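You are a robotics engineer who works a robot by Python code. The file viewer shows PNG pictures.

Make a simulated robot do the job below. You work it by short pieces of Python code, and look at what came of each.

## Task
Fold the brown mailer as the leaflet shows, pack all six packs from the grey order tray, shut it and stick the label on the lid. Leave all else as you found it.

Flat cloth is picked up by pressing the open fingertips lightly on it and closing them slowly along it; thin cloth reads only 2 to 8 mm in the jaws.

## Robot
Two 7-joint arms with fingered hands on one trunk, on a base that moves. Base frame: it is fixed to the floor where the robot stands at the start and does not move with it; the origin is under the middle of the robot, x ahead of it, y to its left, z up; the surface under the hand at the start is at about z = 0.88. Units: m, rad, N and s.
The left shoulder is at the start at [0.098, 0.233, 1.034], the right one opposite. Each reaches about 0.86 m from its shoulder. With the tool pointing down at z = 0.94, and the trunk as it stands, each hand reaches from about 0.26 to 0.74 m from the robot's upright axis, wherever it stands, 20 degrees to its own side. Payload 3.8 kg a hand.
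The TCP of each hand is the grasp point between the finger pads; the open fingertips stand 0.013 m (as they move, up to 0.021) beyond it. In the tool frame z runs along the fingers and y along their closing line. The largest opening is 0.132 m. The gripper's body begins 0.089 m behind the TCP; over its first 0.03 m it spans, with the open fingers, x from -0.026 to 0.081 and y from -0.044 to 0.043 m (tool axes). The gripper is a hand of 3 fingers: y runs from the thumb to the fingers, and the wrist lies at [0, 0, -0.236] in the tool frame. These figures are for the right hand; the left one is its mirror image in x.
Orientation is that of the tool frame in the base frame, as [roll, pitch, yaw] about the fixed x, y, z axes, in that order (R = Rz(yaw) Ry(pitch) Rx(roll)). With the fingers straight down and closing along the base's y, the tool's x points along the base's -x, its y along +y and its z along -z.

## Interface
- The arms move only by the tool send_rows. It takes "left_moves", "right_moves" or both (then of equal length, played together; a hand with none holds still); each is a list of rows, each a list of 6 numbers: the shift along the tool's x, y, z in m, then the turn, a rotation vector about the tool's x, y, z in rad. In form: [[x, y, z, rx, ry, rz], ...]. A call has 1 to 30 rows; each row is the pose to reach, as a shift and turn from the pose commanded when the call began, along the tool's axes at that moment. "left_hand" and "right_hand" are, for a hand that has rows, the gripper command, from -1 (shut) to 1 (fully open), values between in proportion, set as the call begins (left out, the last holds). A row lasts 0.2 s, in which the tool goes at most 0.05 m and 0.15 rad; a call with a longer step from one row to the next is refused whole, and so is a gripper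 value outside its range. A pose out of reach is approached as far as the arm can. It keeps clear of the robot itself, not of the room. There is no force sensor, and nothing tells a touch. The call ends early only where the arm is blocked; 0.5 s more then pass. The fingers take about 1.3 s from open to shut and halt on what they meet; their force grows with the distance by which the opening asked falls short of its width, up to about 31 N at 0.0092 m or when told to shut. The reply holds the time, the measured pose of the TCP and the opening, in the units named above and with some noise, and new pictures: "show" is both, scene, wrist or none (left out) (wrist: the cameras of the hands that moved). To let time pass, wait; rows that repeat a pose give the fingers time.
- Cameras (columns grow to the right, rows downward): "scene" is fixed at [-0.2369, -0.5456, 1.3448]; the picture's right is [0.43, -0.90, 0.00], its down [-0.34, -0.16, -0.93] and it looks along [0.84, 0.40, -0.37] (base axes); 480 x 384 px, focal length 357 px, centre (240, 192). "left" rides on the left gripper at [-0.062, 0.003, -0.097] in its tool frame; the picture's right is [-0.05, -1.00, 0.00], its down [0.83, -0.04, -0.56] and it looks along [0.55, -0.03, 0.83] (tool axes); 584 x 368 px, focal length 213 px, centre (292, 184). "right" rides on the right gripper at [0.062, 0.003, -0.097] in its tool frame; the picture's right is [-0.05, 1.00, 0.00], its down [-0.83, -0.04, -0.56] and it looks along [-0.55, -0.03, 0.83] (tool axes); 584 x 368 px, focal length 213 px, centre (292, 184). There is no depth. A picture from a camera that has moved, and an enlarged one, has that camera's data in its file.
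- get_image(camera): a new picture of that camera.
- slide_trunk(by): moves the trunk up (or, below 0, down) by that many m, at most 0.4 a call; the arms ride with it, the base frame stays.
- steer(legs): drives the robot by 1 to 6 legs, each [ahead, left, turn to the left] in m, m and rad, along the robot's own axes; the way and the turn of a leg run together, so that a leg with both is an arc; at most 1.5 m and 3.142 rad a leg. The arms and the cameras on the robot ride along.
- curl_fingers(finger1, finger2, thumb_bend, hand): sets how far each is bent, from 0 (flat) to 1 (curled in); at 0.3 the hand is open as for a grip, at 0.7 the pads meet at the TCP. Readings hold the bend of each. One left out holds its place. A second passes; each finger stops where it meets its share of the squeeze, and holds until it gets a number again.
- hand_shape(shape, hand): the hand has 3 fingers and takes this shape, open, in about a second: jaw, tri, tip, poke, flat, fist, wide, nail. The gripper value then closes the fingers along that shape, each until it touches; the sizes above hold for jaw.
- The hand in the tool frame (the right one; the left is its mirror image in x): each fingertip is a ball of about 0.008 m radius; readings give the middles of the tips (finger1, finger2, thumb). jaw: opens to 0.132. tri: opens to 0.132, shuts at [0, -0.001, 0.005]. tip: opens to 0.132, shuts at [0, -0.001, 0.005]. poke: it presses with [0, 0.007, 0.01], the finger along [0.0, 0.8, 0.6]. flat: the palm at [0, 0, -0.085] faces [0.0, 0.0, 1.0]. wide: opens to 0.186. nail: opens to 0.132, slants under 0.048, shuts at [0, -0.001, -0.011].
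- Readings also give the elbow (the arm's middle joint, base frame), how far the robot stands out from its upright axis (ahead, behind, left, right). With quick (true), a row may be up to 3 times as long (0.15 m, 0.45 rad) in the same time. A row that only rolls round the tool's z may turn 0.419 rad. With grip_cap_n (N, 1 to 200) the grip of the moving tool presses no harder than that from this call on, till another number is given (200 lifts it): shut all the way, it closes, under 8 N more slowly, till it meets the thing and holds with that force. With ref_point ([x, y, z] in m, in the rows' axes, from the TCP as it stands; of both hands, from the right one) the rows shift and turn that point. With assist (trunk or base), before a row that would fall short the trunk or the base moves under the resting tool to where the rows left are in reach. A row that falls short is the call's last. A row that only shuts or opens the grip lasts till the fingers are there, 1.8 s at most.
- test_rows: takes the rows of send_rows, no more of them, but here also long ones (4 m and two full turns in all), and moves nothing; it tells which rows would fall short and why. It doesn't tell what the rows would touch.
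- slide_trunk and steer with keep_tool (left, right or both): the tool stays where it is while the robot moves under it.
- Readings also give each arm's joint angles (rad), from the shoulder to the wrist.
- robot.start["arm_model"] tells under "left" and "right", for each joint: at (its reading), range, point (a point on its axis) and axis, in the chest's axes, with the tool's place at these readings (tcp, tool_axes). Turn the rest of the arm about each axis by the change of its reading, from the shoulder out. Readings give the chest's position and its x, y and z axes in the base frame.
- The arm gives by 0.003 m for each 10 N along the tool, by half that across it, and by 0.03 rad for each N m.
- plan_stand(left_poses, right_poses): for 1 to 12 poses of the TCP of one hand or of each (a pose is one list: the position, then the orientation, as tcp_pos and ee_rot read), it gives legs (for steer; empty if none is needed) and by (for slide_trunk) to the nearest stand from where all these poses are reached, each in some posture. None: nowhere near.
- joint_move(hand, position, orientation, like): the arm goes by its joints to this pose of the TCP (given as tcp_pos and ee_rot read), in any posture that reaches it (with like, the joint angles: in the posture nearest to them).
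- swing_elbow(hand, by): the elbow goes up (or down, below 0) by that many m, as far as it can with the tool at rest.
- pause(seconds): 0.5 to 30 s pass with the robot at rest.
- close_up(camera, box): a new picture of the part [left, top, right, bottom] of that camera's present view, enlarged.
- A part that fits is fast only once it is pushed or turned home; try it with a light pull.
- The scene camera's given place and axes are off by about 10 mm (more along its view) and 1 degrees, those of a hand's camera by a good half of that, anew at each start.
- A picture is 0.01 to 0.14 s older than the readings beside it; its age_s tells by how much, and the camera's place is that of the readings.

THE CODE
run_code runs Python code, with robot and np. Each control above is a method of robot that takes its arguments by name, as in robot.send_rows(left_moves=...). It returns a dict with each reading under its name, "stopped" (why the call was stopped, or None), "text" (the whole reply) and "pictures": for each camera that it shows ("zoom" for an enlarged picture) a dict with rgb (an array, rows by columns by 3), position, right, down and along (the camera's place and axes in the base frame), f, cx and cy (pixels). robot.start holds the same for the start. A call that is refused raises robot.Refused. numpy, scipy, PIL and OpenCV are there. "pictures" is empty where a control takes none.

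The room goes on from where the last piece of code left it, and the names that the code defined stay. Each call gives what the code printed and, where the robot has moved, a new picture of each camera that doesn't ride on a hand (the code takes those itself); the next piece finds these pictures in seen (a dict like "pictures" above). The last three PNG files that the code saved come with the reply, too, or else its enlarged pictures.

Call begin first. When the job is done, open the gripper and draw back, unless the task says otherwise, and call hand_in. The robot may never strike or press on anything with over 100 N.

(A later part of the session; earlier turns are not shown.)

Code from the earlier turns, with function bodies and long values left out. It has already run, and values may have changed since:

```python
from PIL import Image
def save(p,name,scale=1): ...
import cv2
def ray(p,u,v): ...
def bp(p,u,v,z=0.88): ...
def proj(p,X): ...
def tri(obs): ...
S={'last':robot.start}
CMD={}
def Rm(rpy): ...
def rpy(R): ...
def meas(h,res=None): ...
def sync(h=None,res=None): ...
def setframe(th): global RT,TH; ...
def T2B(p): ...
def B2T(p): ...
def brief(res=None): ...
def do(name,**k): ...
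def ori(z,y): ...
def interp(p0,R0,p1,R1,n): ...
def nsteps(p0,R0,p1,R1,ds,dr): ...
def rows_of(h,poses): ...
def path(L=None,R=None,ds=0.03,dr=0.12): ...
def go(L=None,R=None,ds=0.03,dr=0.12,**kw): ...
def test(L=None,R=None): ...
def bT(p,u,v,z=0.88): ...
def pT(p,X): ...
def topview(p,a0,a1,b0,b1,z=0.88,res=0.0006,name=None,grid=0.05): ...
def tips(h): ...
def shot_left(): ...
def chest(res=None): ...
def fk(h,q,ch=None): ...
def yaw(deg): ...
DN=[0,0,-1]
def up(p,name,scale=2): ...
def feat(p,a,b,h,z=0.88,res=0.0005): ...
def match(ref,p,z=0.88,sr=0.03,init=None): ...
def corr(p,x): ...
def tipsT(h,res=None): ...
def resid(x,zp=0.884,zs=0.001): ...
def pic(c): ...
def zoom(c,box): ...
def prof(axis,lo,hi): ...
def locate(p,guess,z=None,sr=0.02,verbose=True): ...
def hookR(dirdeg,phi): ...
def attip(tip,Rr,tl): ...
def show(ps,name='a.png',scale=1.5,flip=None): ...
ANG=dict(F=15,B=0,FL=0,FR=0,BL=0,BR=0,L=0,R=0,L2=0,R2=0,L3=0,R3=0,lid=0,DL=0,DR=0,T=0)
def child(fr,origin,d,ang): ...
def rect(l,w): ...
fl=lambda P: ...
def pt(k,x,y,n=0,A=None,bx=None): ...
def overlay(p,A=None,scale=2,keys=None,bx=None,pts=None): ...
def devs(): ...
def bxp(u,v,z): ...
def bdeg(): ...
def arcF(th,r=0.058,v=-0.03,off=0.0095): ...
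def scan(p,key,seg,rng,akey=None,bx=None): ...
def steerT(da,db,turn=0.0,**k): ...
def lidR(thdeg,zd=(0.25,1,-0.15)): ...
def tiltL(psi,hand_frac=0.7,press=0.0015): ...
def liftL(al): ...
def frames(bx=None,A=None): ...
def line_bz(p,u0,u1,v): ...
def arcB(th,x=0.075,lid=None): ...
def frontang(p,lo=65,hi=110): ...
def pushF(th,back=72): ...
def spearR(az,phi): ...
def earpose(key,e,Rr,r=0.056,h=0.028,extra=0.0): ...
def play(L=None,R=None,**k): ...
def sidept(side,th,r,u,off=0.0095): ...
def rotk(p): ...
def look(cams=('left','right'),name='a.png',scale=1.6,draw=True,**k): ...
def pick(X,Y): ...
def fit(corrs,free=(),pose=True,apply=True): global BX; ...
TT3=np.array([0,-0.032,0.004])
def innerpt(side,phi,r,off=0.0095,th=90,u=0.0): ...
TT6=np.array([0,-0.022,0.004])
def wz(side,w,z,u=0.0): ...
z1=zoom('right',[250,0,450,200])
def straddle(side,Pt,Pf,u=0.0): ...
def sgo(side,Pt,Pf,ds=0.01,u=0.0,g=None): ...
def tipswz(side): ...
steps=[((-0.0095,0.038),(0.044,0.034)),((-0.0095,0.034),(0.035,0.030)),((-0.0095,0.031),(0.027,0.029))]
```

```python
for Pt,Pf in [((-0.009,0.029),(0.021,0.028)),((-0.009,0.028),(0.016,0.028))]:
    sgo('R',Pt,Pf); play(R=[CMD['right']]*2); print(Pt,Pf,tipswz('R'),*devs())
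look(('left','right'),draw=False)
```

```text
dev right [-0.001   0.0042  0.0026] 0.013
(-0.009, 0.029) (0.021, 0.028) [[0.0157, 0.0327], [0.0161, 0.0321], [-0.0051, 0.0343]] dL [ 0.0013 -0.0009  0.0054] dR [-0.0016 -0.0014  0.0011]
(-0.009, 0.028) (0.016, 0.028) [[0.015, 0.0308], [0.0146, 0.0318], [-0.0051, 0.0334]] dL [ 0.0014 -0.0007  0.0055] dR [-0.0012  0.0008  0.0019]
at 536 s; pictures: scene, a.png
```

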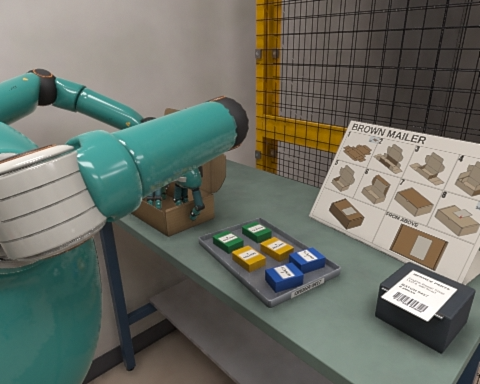

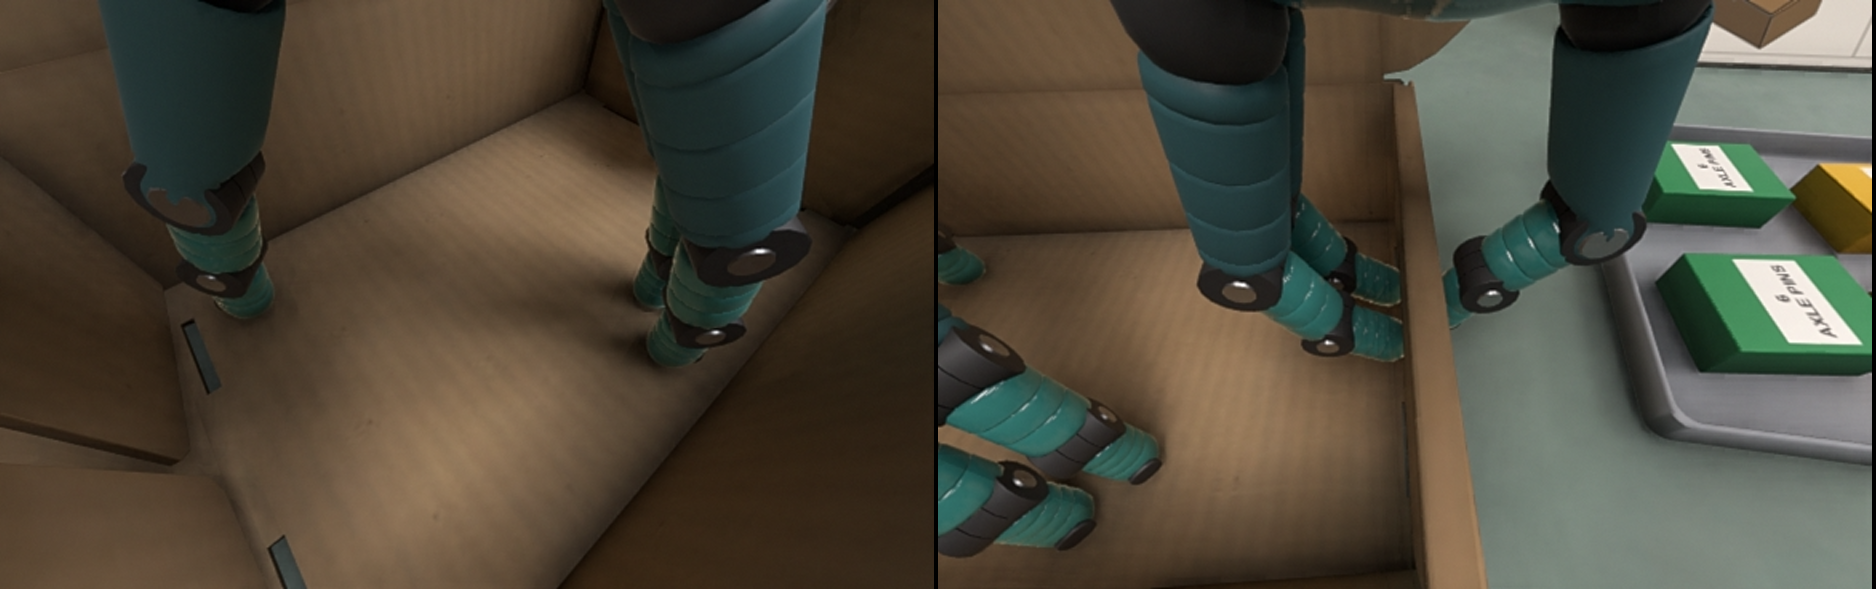

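```python
play(R=[CMD['right']]*4,rh=-0.45); print(tipswz('R'))
do('pause',seconds=1)
play(R=[CMD['right']]*4,rh=0.0)
p,Rr=CMD['right']
go(R=[(B2T(p)+[0,0.005,0.08],None),(bxp(-0.01,-0.08,1.02),ori([0,-0.1,-1],yaw(90)))],ds=0.02)
ANG.update(R=90,R2=90,R3=90)
look(('left','right'),draw=False); print(*devs())
```

```text
[[0.0292, 0.0272], [0.0297, 0.0269], [-0.0237, 0.0284]]
dL [ 0.0016 -0.0008  0.0054] dR [-0.0018 -0.0015 -0.0007]
at 542 s; pictures: scene, a.png
```

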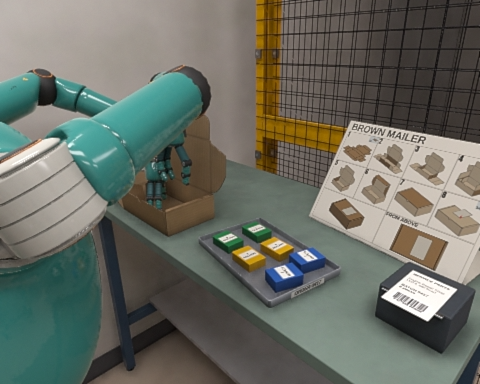

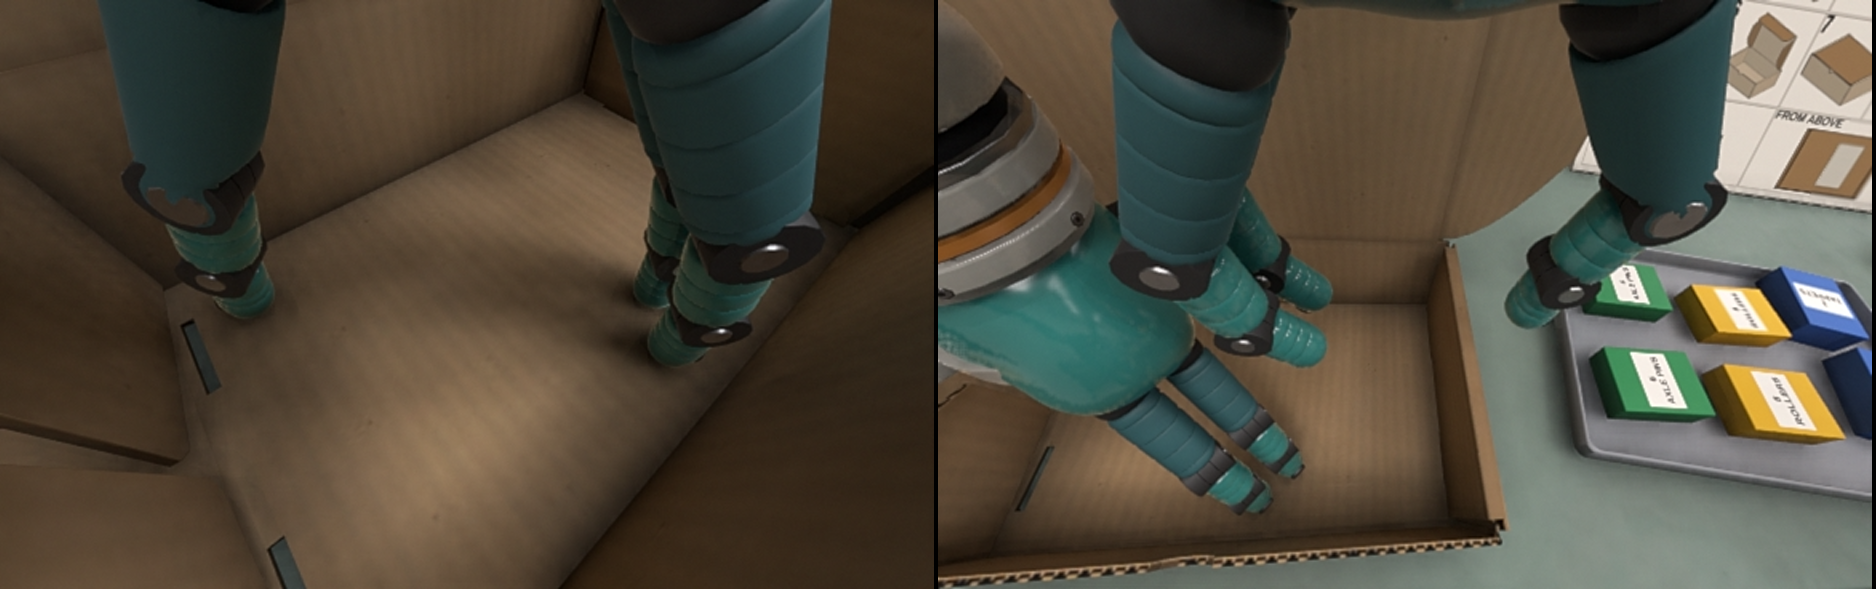

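```python
go(R=[(bxp(-0.01,-0.12,1.03),ori(DN,yaw(100)))],ds=0.03)
go(L=[(bxp(-0.002,0.045,0.92),None),(bxp(-0.01,0.045,1.02),None)],ds=0.025)
go(L=[(bxp(-0.01,0.14,1.04),spearR(262,8))],ds=0.03,lh=-0.3)
go(L=[attip(sidept('L',26,0.178,0)+[0,0,0.06],spearR(270,18),TT3)],R=[(bxp(-0.005,-0.042,1.0),ori(DN,yaw(132)))],ds=0.025,rh=1)
BX=np.array([0.470,0.280,0.0]); ANG.update(L=27,L2=2,L3=2)
look(); brief()
```

```text
l T [0.4694 0.5378 1.0239] z [ 0.   -0.31 -0.95] y [-0.   -0.95  0.31] w 0.0462 elb [0.179 0.548 1.269] q [1.707, 1.36, -1.716, 1.018, -0.881, 1.504, 1.419]
r T [0.4651 0.2374 0.9979] z [-0.  0. -1.] y [-0.67  0.74  0.  ] w 0.1319 elb [ 0.327 -0.031  1.243] q [1.946, 0.065, -1.452, 0.785, 1.84, -1.515, -1.122]
at 548 s; pictures: scene, a.png
```

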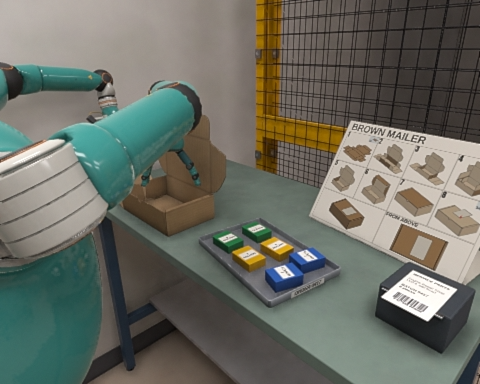

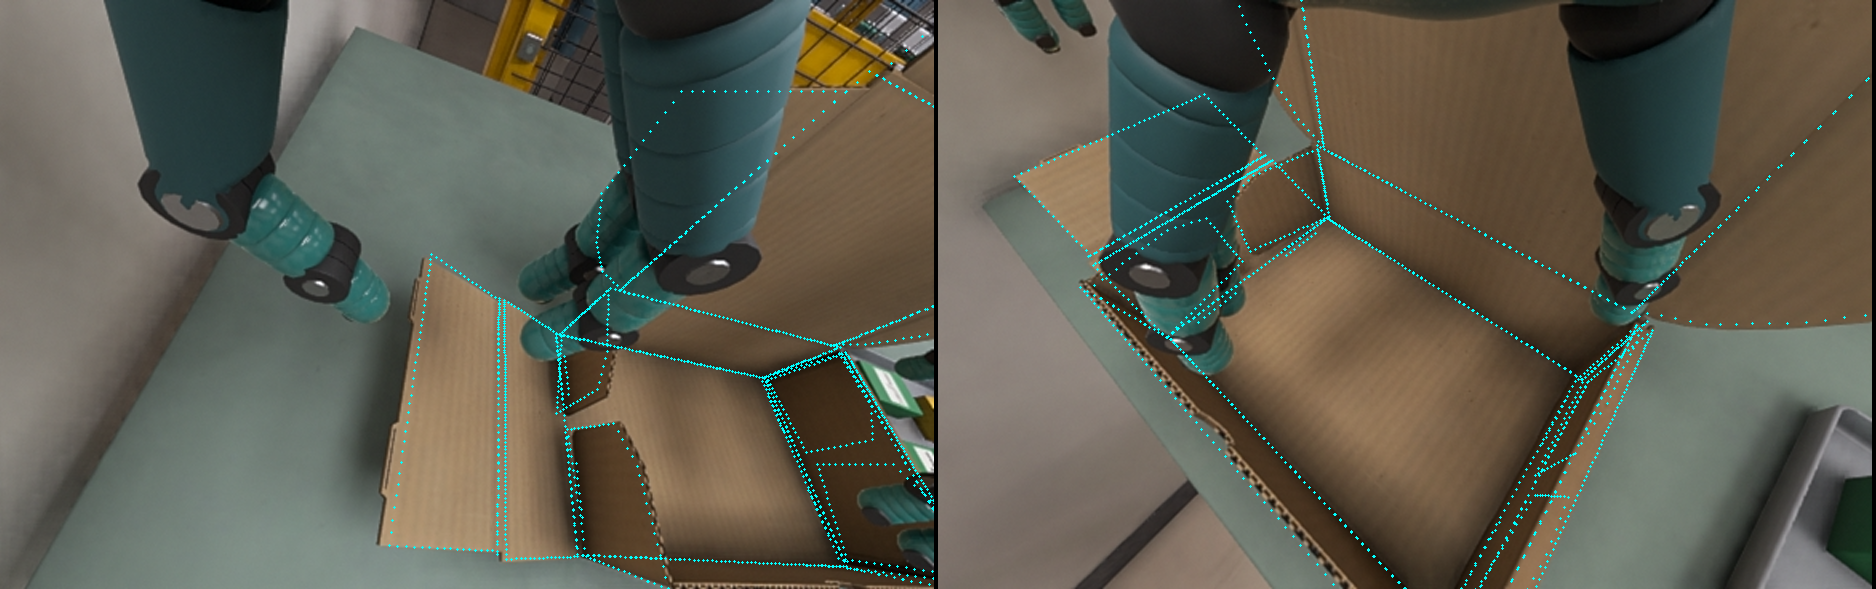

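```python
go(R=[(bxp(-0.002,-0.042,0.92),None)],ds=0.025); go(R=[(bxp(-0.002,-0.042,0.8875),None)],ds=0.008)
Rl20=spearR(270,20)
go(L=[attip(sidept('L',21,0.176,0),Rl20,TT3),attip(sidept('L',22,0.138,0),Rl20,TT3)],ds=0.015); print(B2T(S['last']['left_elbow']))
go(L=[attip(sidept('L',t,0.136,0),spearR(270,min(33,20+(t-25)*0.4)),TT3) for t in range(27,68,5)],ds=0.015); print(*devs())
a=pic('left')
go(L=[attip(sidept('L',t,0.135,0),spearR(270,33),TT3) for t in range(72,93,5)],ds=0.015); print(*devs())
ANG.update(L=88,L2=6,L3=4,BL=90,FL=90)
look(('left','right'))
```

```text
dev right [-0.0007 -0.0005  0.0066] 0.009
[0.1843 0.55   1.2406]
dL [ 0.0012 -0.     -0.0016] dR [-0.0006  0.0004  0.0067]
dL [-0.0018 -0.0015  0.0014] dR [-0.0007  0.0006  0.0066]
at 558 s; pictures: scene, a.png
```

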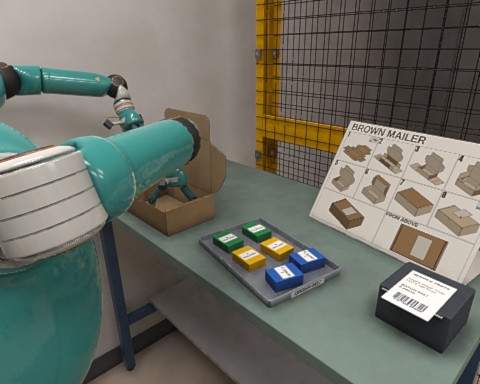

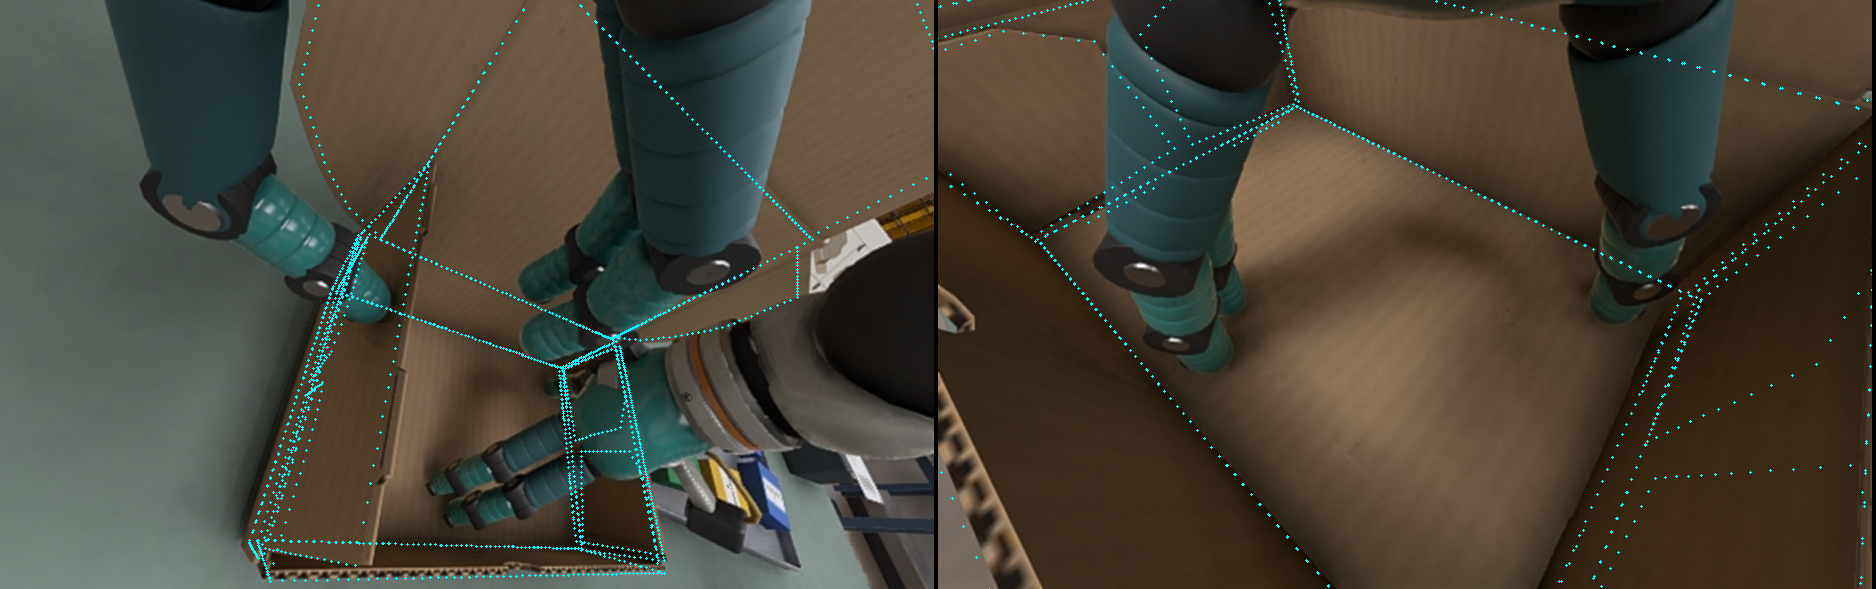

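```python
go(L=[attip(innerpt('L',f,0.055),spearR(270,33-max(0,f-40)*0.3),TT3) for f in range(10,71,6)],ds=0.015); print(*devs())
go(L=attip(innerpt('L',70,0.055),spearR(270,22),TT6),ds=0.003,lh=-0.6)
go(L=[attip(innerpt('L',f,0.054,off=0.0105),spearR(270,max(10,22-(f-70)*0.4)),TT6) for f in range(76,119,6)],ds=0.015); print(*devs())
ANG.update(L=90,L2=85,L3=33); a=overlay(pic('left'),scale=1.3)
go(L=[attip(innerpt('L',f,0.055,off=0.0105),spearR(270,max(10,22-max(f-70,0)*0.4)),TT6) for f in range(112,57,-8)],ds=0.02)
go(L=[attip(wz('L',w,z),spearR(270,25),TT6) for w,z in ((0.02,0.122),(-0.02,0.124),(-0.06,0.12))],ds=0.015,lh=-0.2)
go(L=[attip(wz('L',-0.08,0.14),spearR(270,25),TT6)],ds=0.02,lh=0.5)
ANG.update(L=68,L2=70,L3=2)
show([a],'b.png',1); look(('left',),scale=2); print(*devs()); brief()
```

```text
dL [ 0.0009 -0.0014  0.0012] dR [-0.0005  0.0004  0.0066]
dL [ 0.0016 -0.0009  0.0013] dR [-0.0002  0.0001  0.0067]
dL [ 0.0002 -0.0012 -0.0001] dR [-0.0006  0.0009  0.0065]
l T [0.4702 0.4655 1.0343] z [-0.   -0.42 -0.91] y [-0.   -0.91  0.42] w 0.0965 elb [0.174 0.546 1.277] q [1.73, 1.377, -1.695, 1.197, -0.784, 1.438, 1.55]
r T [0.4674 0.2389 0.894 ] z [ 0.    0.01 -1.  ] y [-0.67  0.74  0.01] w 0.1316 elb [ 0.324 -0.019  1.185] q [1.785, -0.019, -1.538, 0.723, 1.761, -1.365, -1.147]
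at 570 s; pictures: scene, b.png, a.png
```

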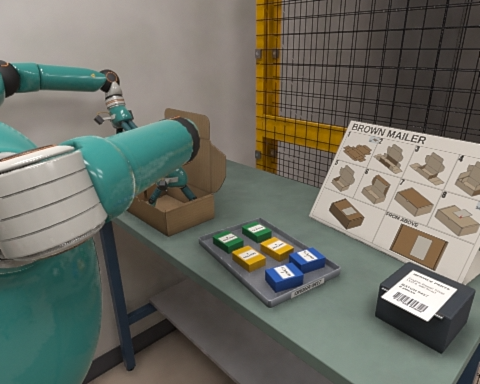

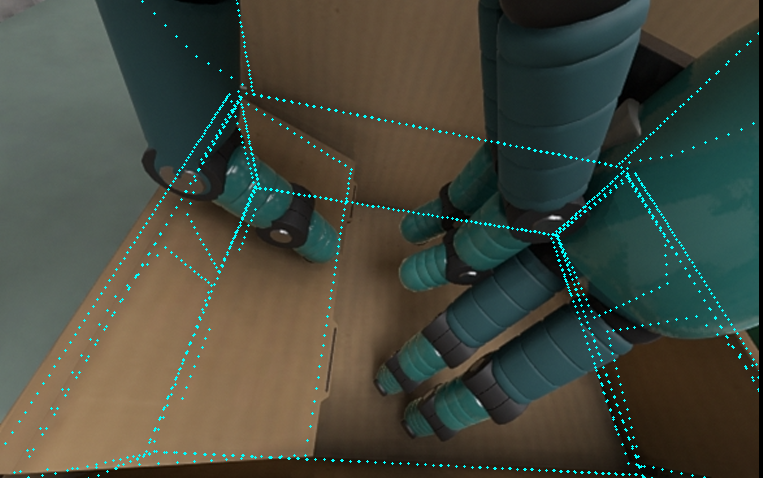

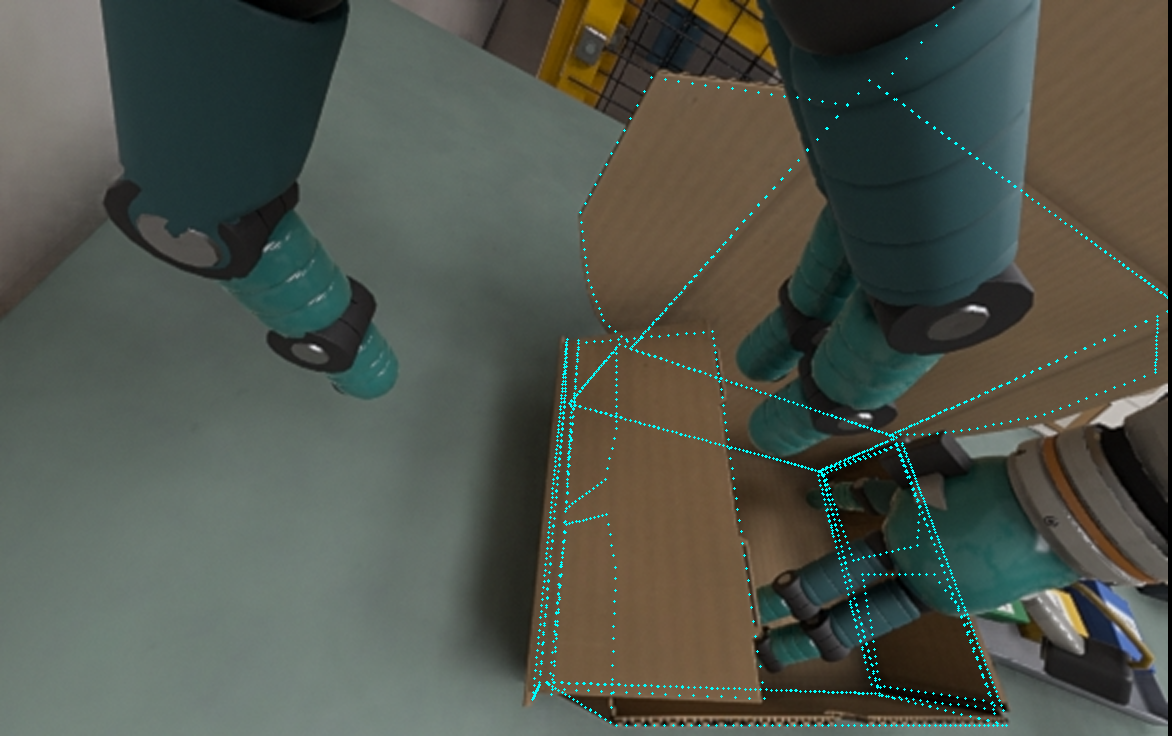

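```python
sgo('L',(-0.06,0.075),(0.015,0.15),ds=0.02)
sgo('L',(-0.044,0.048),(0.02,0.127),ds=0.015); print(tipswz('L'),B2T(S['last']['left_elbow']))
steps=[((-0.03,0.047),(0.034,0.118)),((-0.018,0.047),(0.05,0.107)),((-0.0095,0.047),(0.059,0.094)),((-0.009,0.047),(0.0625,0.078)),((-0.009,0.046),(0.062,0.062)),((-0.009,0.044),(0.058,0.05)),((-0.009,0.042),(0.052,0.040)),((-0.0095,0.038),(0.044,0.034)),((-0.0095,0.034),(0.035,0.030))]
for Pt,Pf in steps:
    sgo('L',Pt,Pf); print(Pt,Pf,tipswz('L'),B2T(meas('left')[0]-CMD['left'][0]))
look(('left','right'),draw=False,scale=1.3)
```

```text
[[0.0235, 0.1276], [0.0227, 0.1273], [-0.0418, 0.0499]] [0.1892 0.5514 1.2043]
(-0.03, 0.047) (0.034, 0.118) [[0.0337, 0.1163], [0.0352, 0.116], [-0.0272, 0.0503]] [ 0.0007 -0.0006  0.0004]
(-0.018, 0.047) (0.05, 0.107) [[0.053, 0.1097], [0.0533, 0.1091], [-0.0169, 0.0509]] [ 0.0021 -0.0007  0.0026]
dev left [0.0008 0.0039 0.0028] 0.02
(-0.0095, 0.047) (0.059, 0.094) [[0.0599, 0.0969], [0.06, 0.0974], [-0.0149, 0.0511]] [0.0008 0.0039 0.0028]
dev left [0.0008 0.0034 0.0031] 0.024
(-0.009, 0.047) (0.0625, 0.078) [[0.063, 0.0805], [0.0626, 0.0806], [-0.0139, 0.0515]] [0.0008 0.0034 0.0031]
dev left [0.0013 0.004  0.0027] 0.027
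(-0.009, 0.046) (0.062, 0.062) [[0.0617, 0.0643], [0.0621, 0.0633], [-0.0154, 0.0521]] [0.0013 0.004  0.0027]
dev left [0.0017 0.0032 0.003 ] 0.02
(-0.009, 0.044) (0.058, 0.05) [[0.0602, 0.0519], [0.0604, 0.0511], [-0.0155, 0.05]] [0.0017 0.0032 0.003 ]
dev left [0.001  0.0043 0.0012] 0.019
(-0.009, 0.042) (0.052, 0.04) [[0.0495, 0.0402], [0.0503, 0.0397], [-0.0136, 0.0464]] [0.001  0.0043 0.0012]
(-0.0095, 0.038) (0.044, 0.034) [[0.0437, 0.0316], [0.0447, 0.0331], [-0.011, 0.0411]] [ 0.0006  0.0022 -0.0002]
dev left [ 0.0012  0.0049 -0.0024] 0.009
(-0.0095, 0.034) (0.035, 0.03) [[0.0178, 0.0342], [0.0173, 0.0349], [-0.0076, 0.0348]] [ 0.0012  0.0049 -0.0024]
at 581 s; pictures: scene, a.png
```

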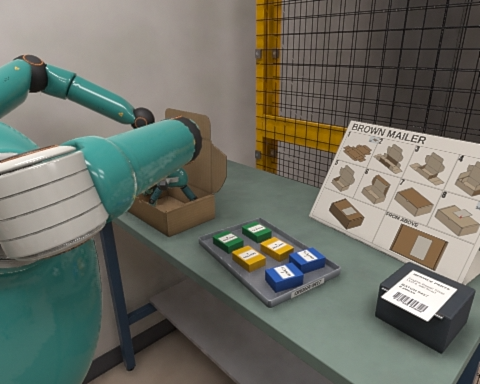

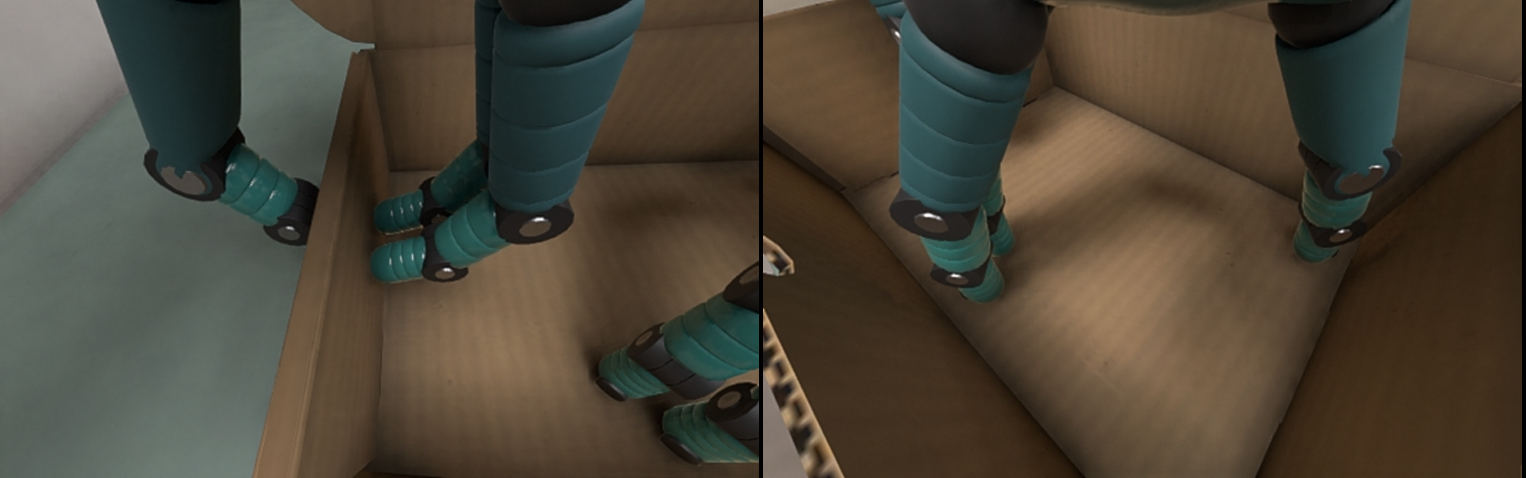

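```python
sgo('L',(-0.009,0.028),(0.016,0.028)); play(L=[CMD['left']]*2); print(tipswz('L'),*devs())
a=pic('left')
play(L=[CMD['left']]*4,lh=-0.45); print(tipswz('L'))
do('pause',seconds=1)
play(L=[CMD['left']]*4,lh=0.0)
p,Rr=CMD['left']
go(L=[(B2T(p)+[0,-0.005,0.08],None),(bxp(-0.02,0.11,1.03),ori([0,0.0,-1],yaw(270)))],ds=0.02)
ANG.update(L=90,L2=90,L3=90)
look((a,'left'),draw=False); print(*devs())
```

```text
dev left [0.0022 0.0002 0.0034] 0.007
dev left [0.0022 0.0002 0.0034] 0.007
[[0.0131, 0.0339], [0.0128, 0.033], [-0.0068, 0.035]] dL [0.0022 0.0002 0.0034] dR [-0.0003 -0.003   0.0067]
[[0.0316, 0.029], [0.0316, 0.0292], [-0.0216, 0.0294]]
dL [ 0.0013 -0.0024 -0.0009] dR [-0.0001 -0.0025  0.0065]
at 589 s; pictures: scene, a.png
```

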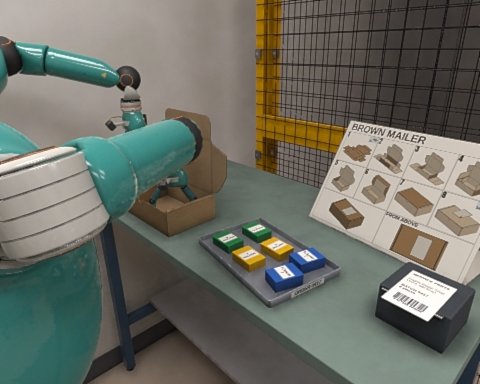

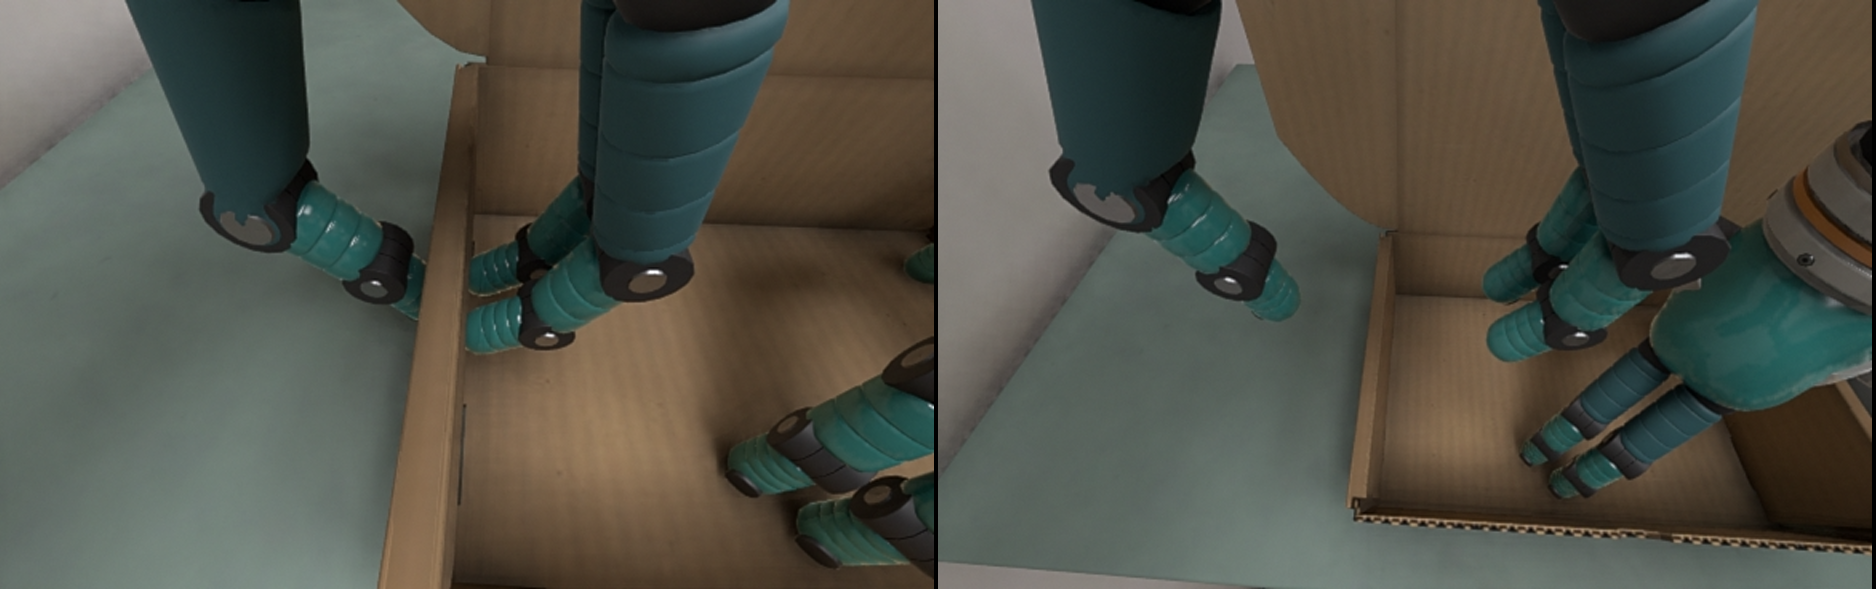

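```python
go(R=[(bxp(-0.002,-0.042,0.92),None),(bxp(-0.015,-0.06,1.03),None),([0.45,0.03,1.06],ori(DN,yaw(95)))],ds=0.03)
go(L=[(bxp(0.0,0.0,1.0),ori([-0.0,0.0,-1],yaw(270)))],ds=0.025,lh=1)
do('hand_shape',shape='wide',hand='left')
def zoomat(c,X,half=40,p=None):
    p=p or pic(c); u,v=pT(p,X); H,Wd=p['rgb'].shape[:2]; hw=half*Wd/H
    x0=np.clip(u-hw,0,Wd-2*hw); y0=np.clip(v-half,0,H-2*half)
    return zoom(c,[x0,y0,x0+2*hw,y0+2*half])
p=pic('left'); zl=zoomat('left',bxp(0,0.118,0.89),85,p); zr=zoomat('left',bxp(0,-0.118,0.89),85,p)
look((zl,zr),draw=False,name='b.png'); look((p,),scale=2)
```

```text
at 595 s; pictures: scene, b.png, a.png
```

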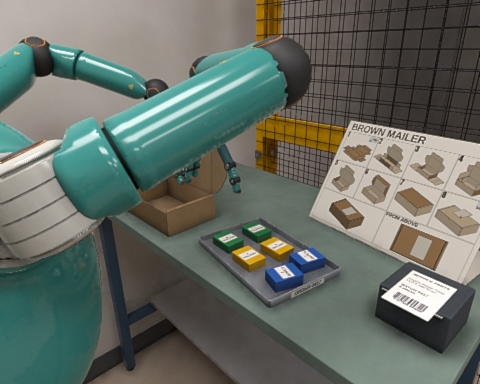

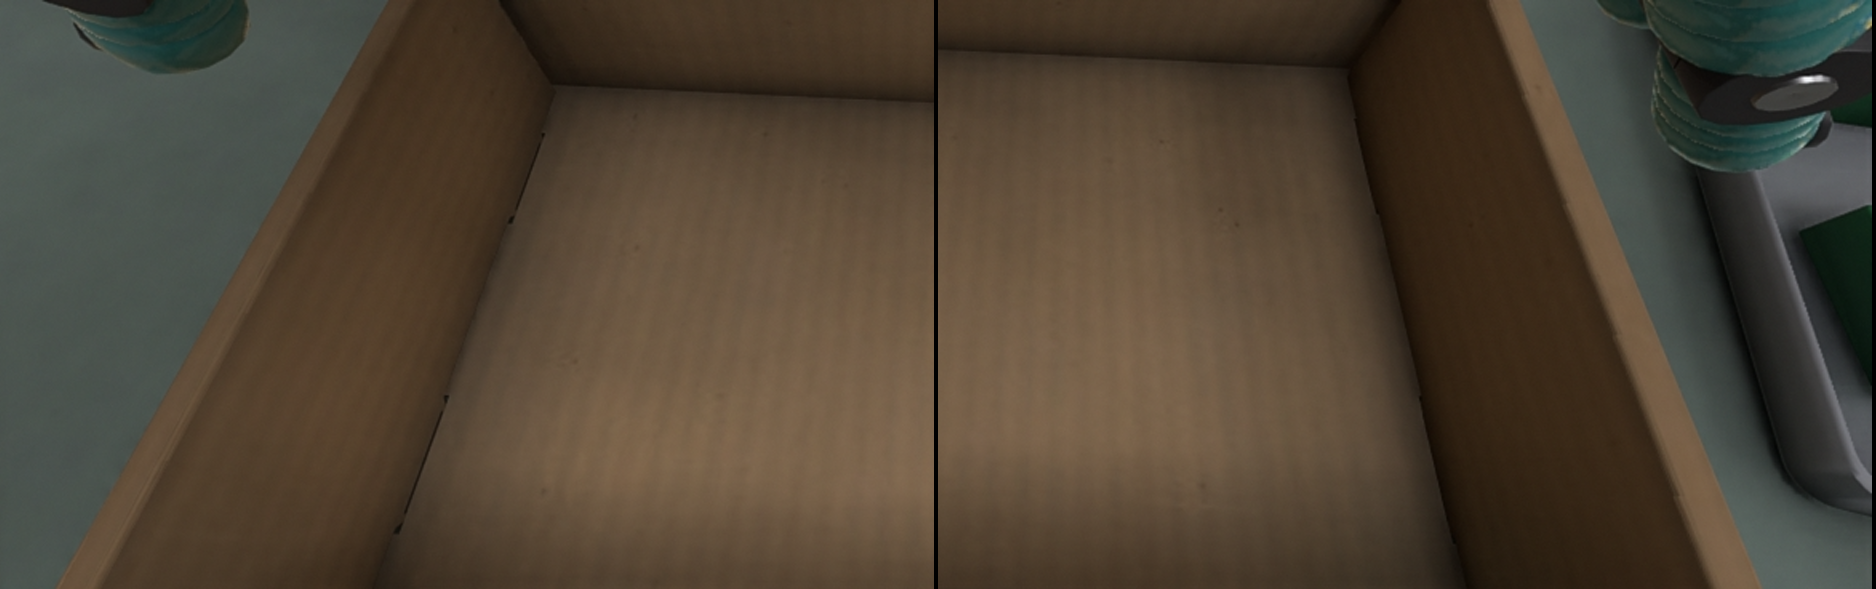

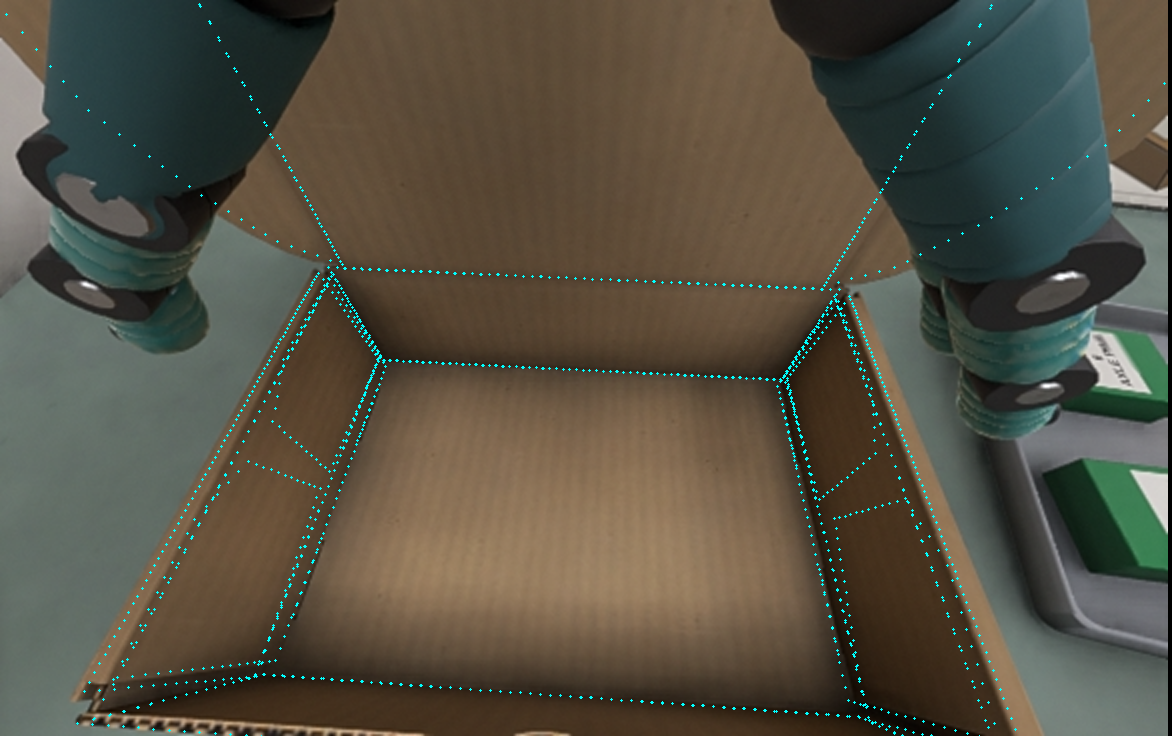

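```python
do('hand_shape',shape='jaw',hand='left')
go(L=[(bxp(-0.04,0.0,1.01),ori(DN,yaw(235))),(bxp(-0.0855,0.0,1.0),ori(DN,yaw(180)))],ds=0.03,lh=-0.3)
def frontL(p,lo=75,hi=96):
    rng=np.arange(lo,hi,0.5); v=scan(p,'F',[(0.073,0.04),(0.073,0.115)],rng); return rng,v
p=pic('left'); look((p,),scale=1.6,name='b.png'); rng,v=frontL(p); print(np.c_[rng,v][::2].round().astype(int).T)
go(L=(bxp(-0.0855,0,0.940),None),ds=0.02)
play(L=[CMD['left']]*6,lh=-1)
go(L=[(bxp(-0.0855,0,0.937),None),(bxp(-0.0765,0,0.937),ori([-0.1,0,-1],yaw(180)))],ds=0.003); print(*devs())
do('pause',seconds=15); print(*devs())
look(('left',),A={'F':90},scale=1.6,name='c.png')
go(L=[(bxp(-0.0765,0,0.940),None)],ds=0.003)
play(L=[CMD['left']]*4,lh=-0.3)
go(L=[(bxp(-0.08,0.0,1.0),ori(DN,yaw(180)))],ds=0.02)
p=pic('left'); look((p,),A={'F':87},scale=1.6); rng,v=frontL(p); print(np.c_[rng,v][::2].round().astype(int).T)
```

```text
[[ 75  76  77  78  79  80  81  82  83  84  85  86  87  88  89  90  91  92  93  94  95]
 [126 126 126 125 124 123 123 125 117 108 114  75  32  30  37  45  50  52  54  56  59]]
dL [-0.0005 -0.001   0.0005] dR [-0.0012  0.0009  0.    ]
dL [-0.0002 -0.0008  0.0006] dR [-0.0013  0.0008  0.    ]
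[[ 75  76  77  78  79  80  81  82  83  84  85  86  87  88  89  90  91  92  93  94  95]
 [115 115 114 113 113 112 112 111 111 111 110 110 111 112 101  97 100  63  30  30  38]]
at 623 s; pictures: scene, b.png, c.png, a.png
```

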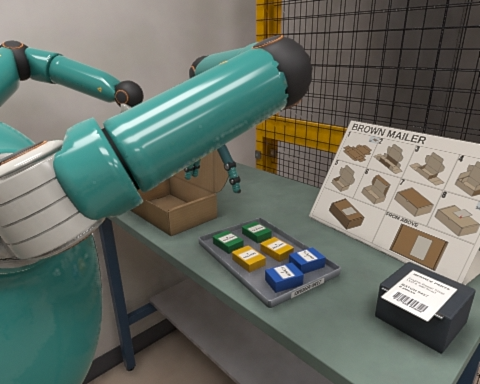

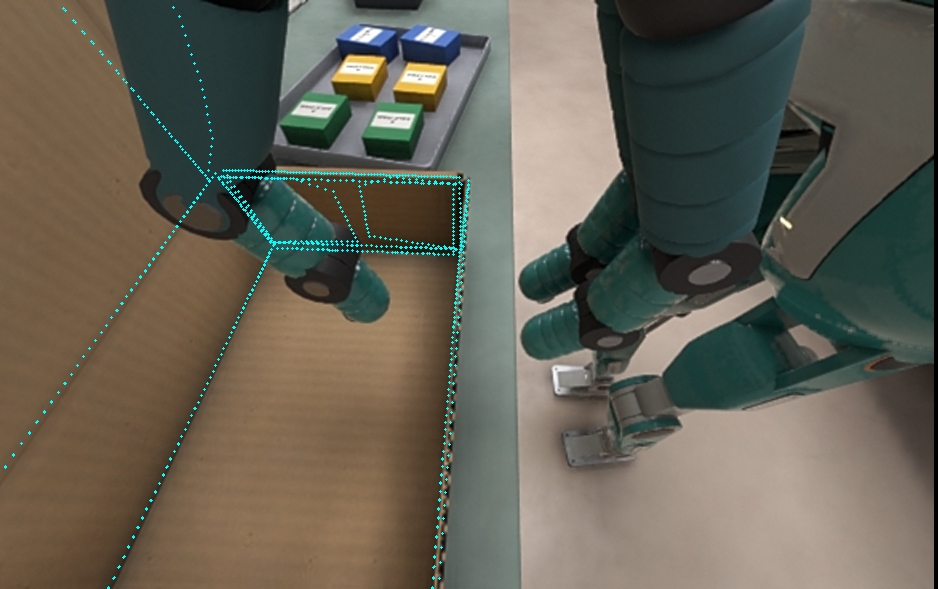

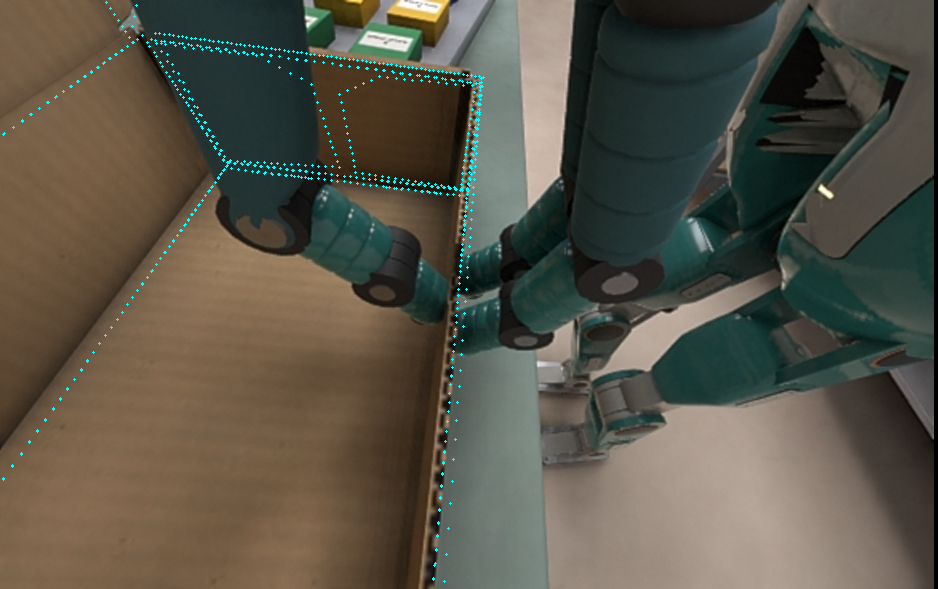

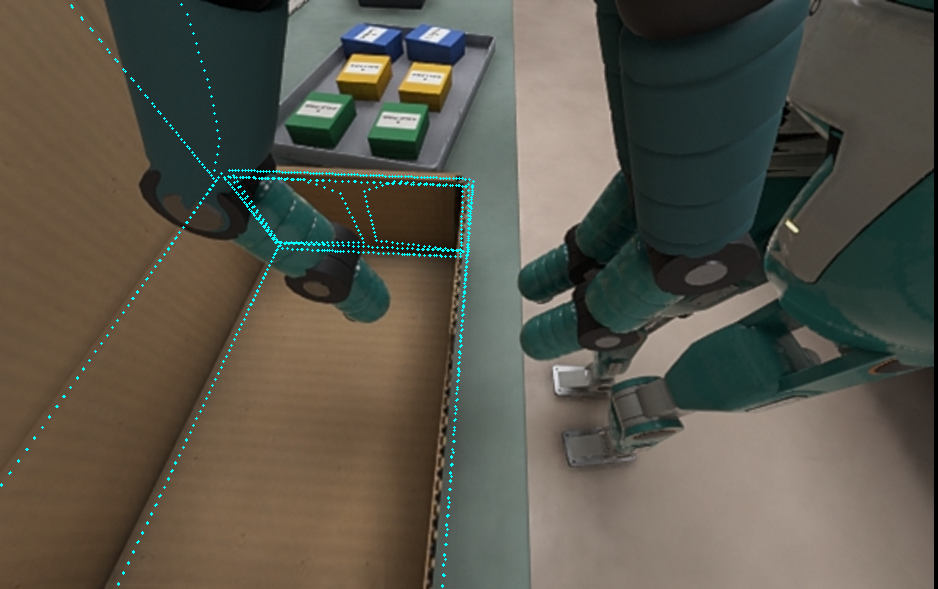

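```python
ANG.update(F=84); BX=np.array([0.477,0.279,0.0])
go(L=[([0.40,0.42,1.06],ori(DN,yaw(225))),([0.42,0.45,1.08],ori(DN,yaw(262)))],ds=0.035)
do('hand_shape',shape='wide',hand='right')
TV=[]
for p_,z_,y_ in (([0.45,-0.03,1.03],[0,0,-1],90),([0.50,-0.10,1.03],[-0.15,0,-1],85),([0.44,-0.15,1.03],[0,0.1,-1],90),([0.52,-0.02,1.05],[-0.1,-0.1,-1],85)):
    go(R=(p_,ori(z_,yaw(y_))),ds=0.035); do('pause',seconds=0.5); TV.append(pic('right'))
brief()
def masks(p):
    hsv=cv2.cvtColor(np.ascontiguousarray(p['rgb']).astype(np.uint8),cv2.COLOR_RGB2HSV); h,s,v=[hsv[...,i].astype(int) for i in range(3)]
    return dict(g=(h>55)&(h<80)&(s>120)&(v>15),y=(h>16)&(h<30)&(s>170)&(v>40),b=(h>103)&(h<122)&(s>120)&(v>20))
ims=[]
for p in TV:
    m=masks(p); im=np.ascontiguousarray(p['rgb']).astype(np.uint8).copy()
    for k in m:
        cs,_=cv2.findContours(m[k].astype(np.uint8),cv2.RETR_EXTERNAL,cv2.CHAIN_APPROX_NONE); cv2.drawContours(im,cs,-1,(255,0,0),1)
    ims.append(im[::-1,::-1])
Image.fromarray(np.vstack([np.hstack(ims[:2]),np.hstack(ims[2:])])).save('a.png')
```

```text
l T [0.4218 0.449  1.0824] z [-0. -0. -1.] y [-0.14 -0.99  0.  ] w 0.0454 elb [0.138 0.546 1.336] q [2.122, 1.471, -1.901, 1.663, -1.145, 1.466, 1.845]
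r T [ 0.5169 -0.0207  1.0475] z [-0.1  -0.1  -0.99] y [ 0.07  0.99 -0.11] w 0.185 elb [ 0.353 -0.231  1.292] q [1.932, 0.73, -1.564, 1.271, 1.955, -1.632, -0.501]
at 633 s; pictures: scene, a.png
```

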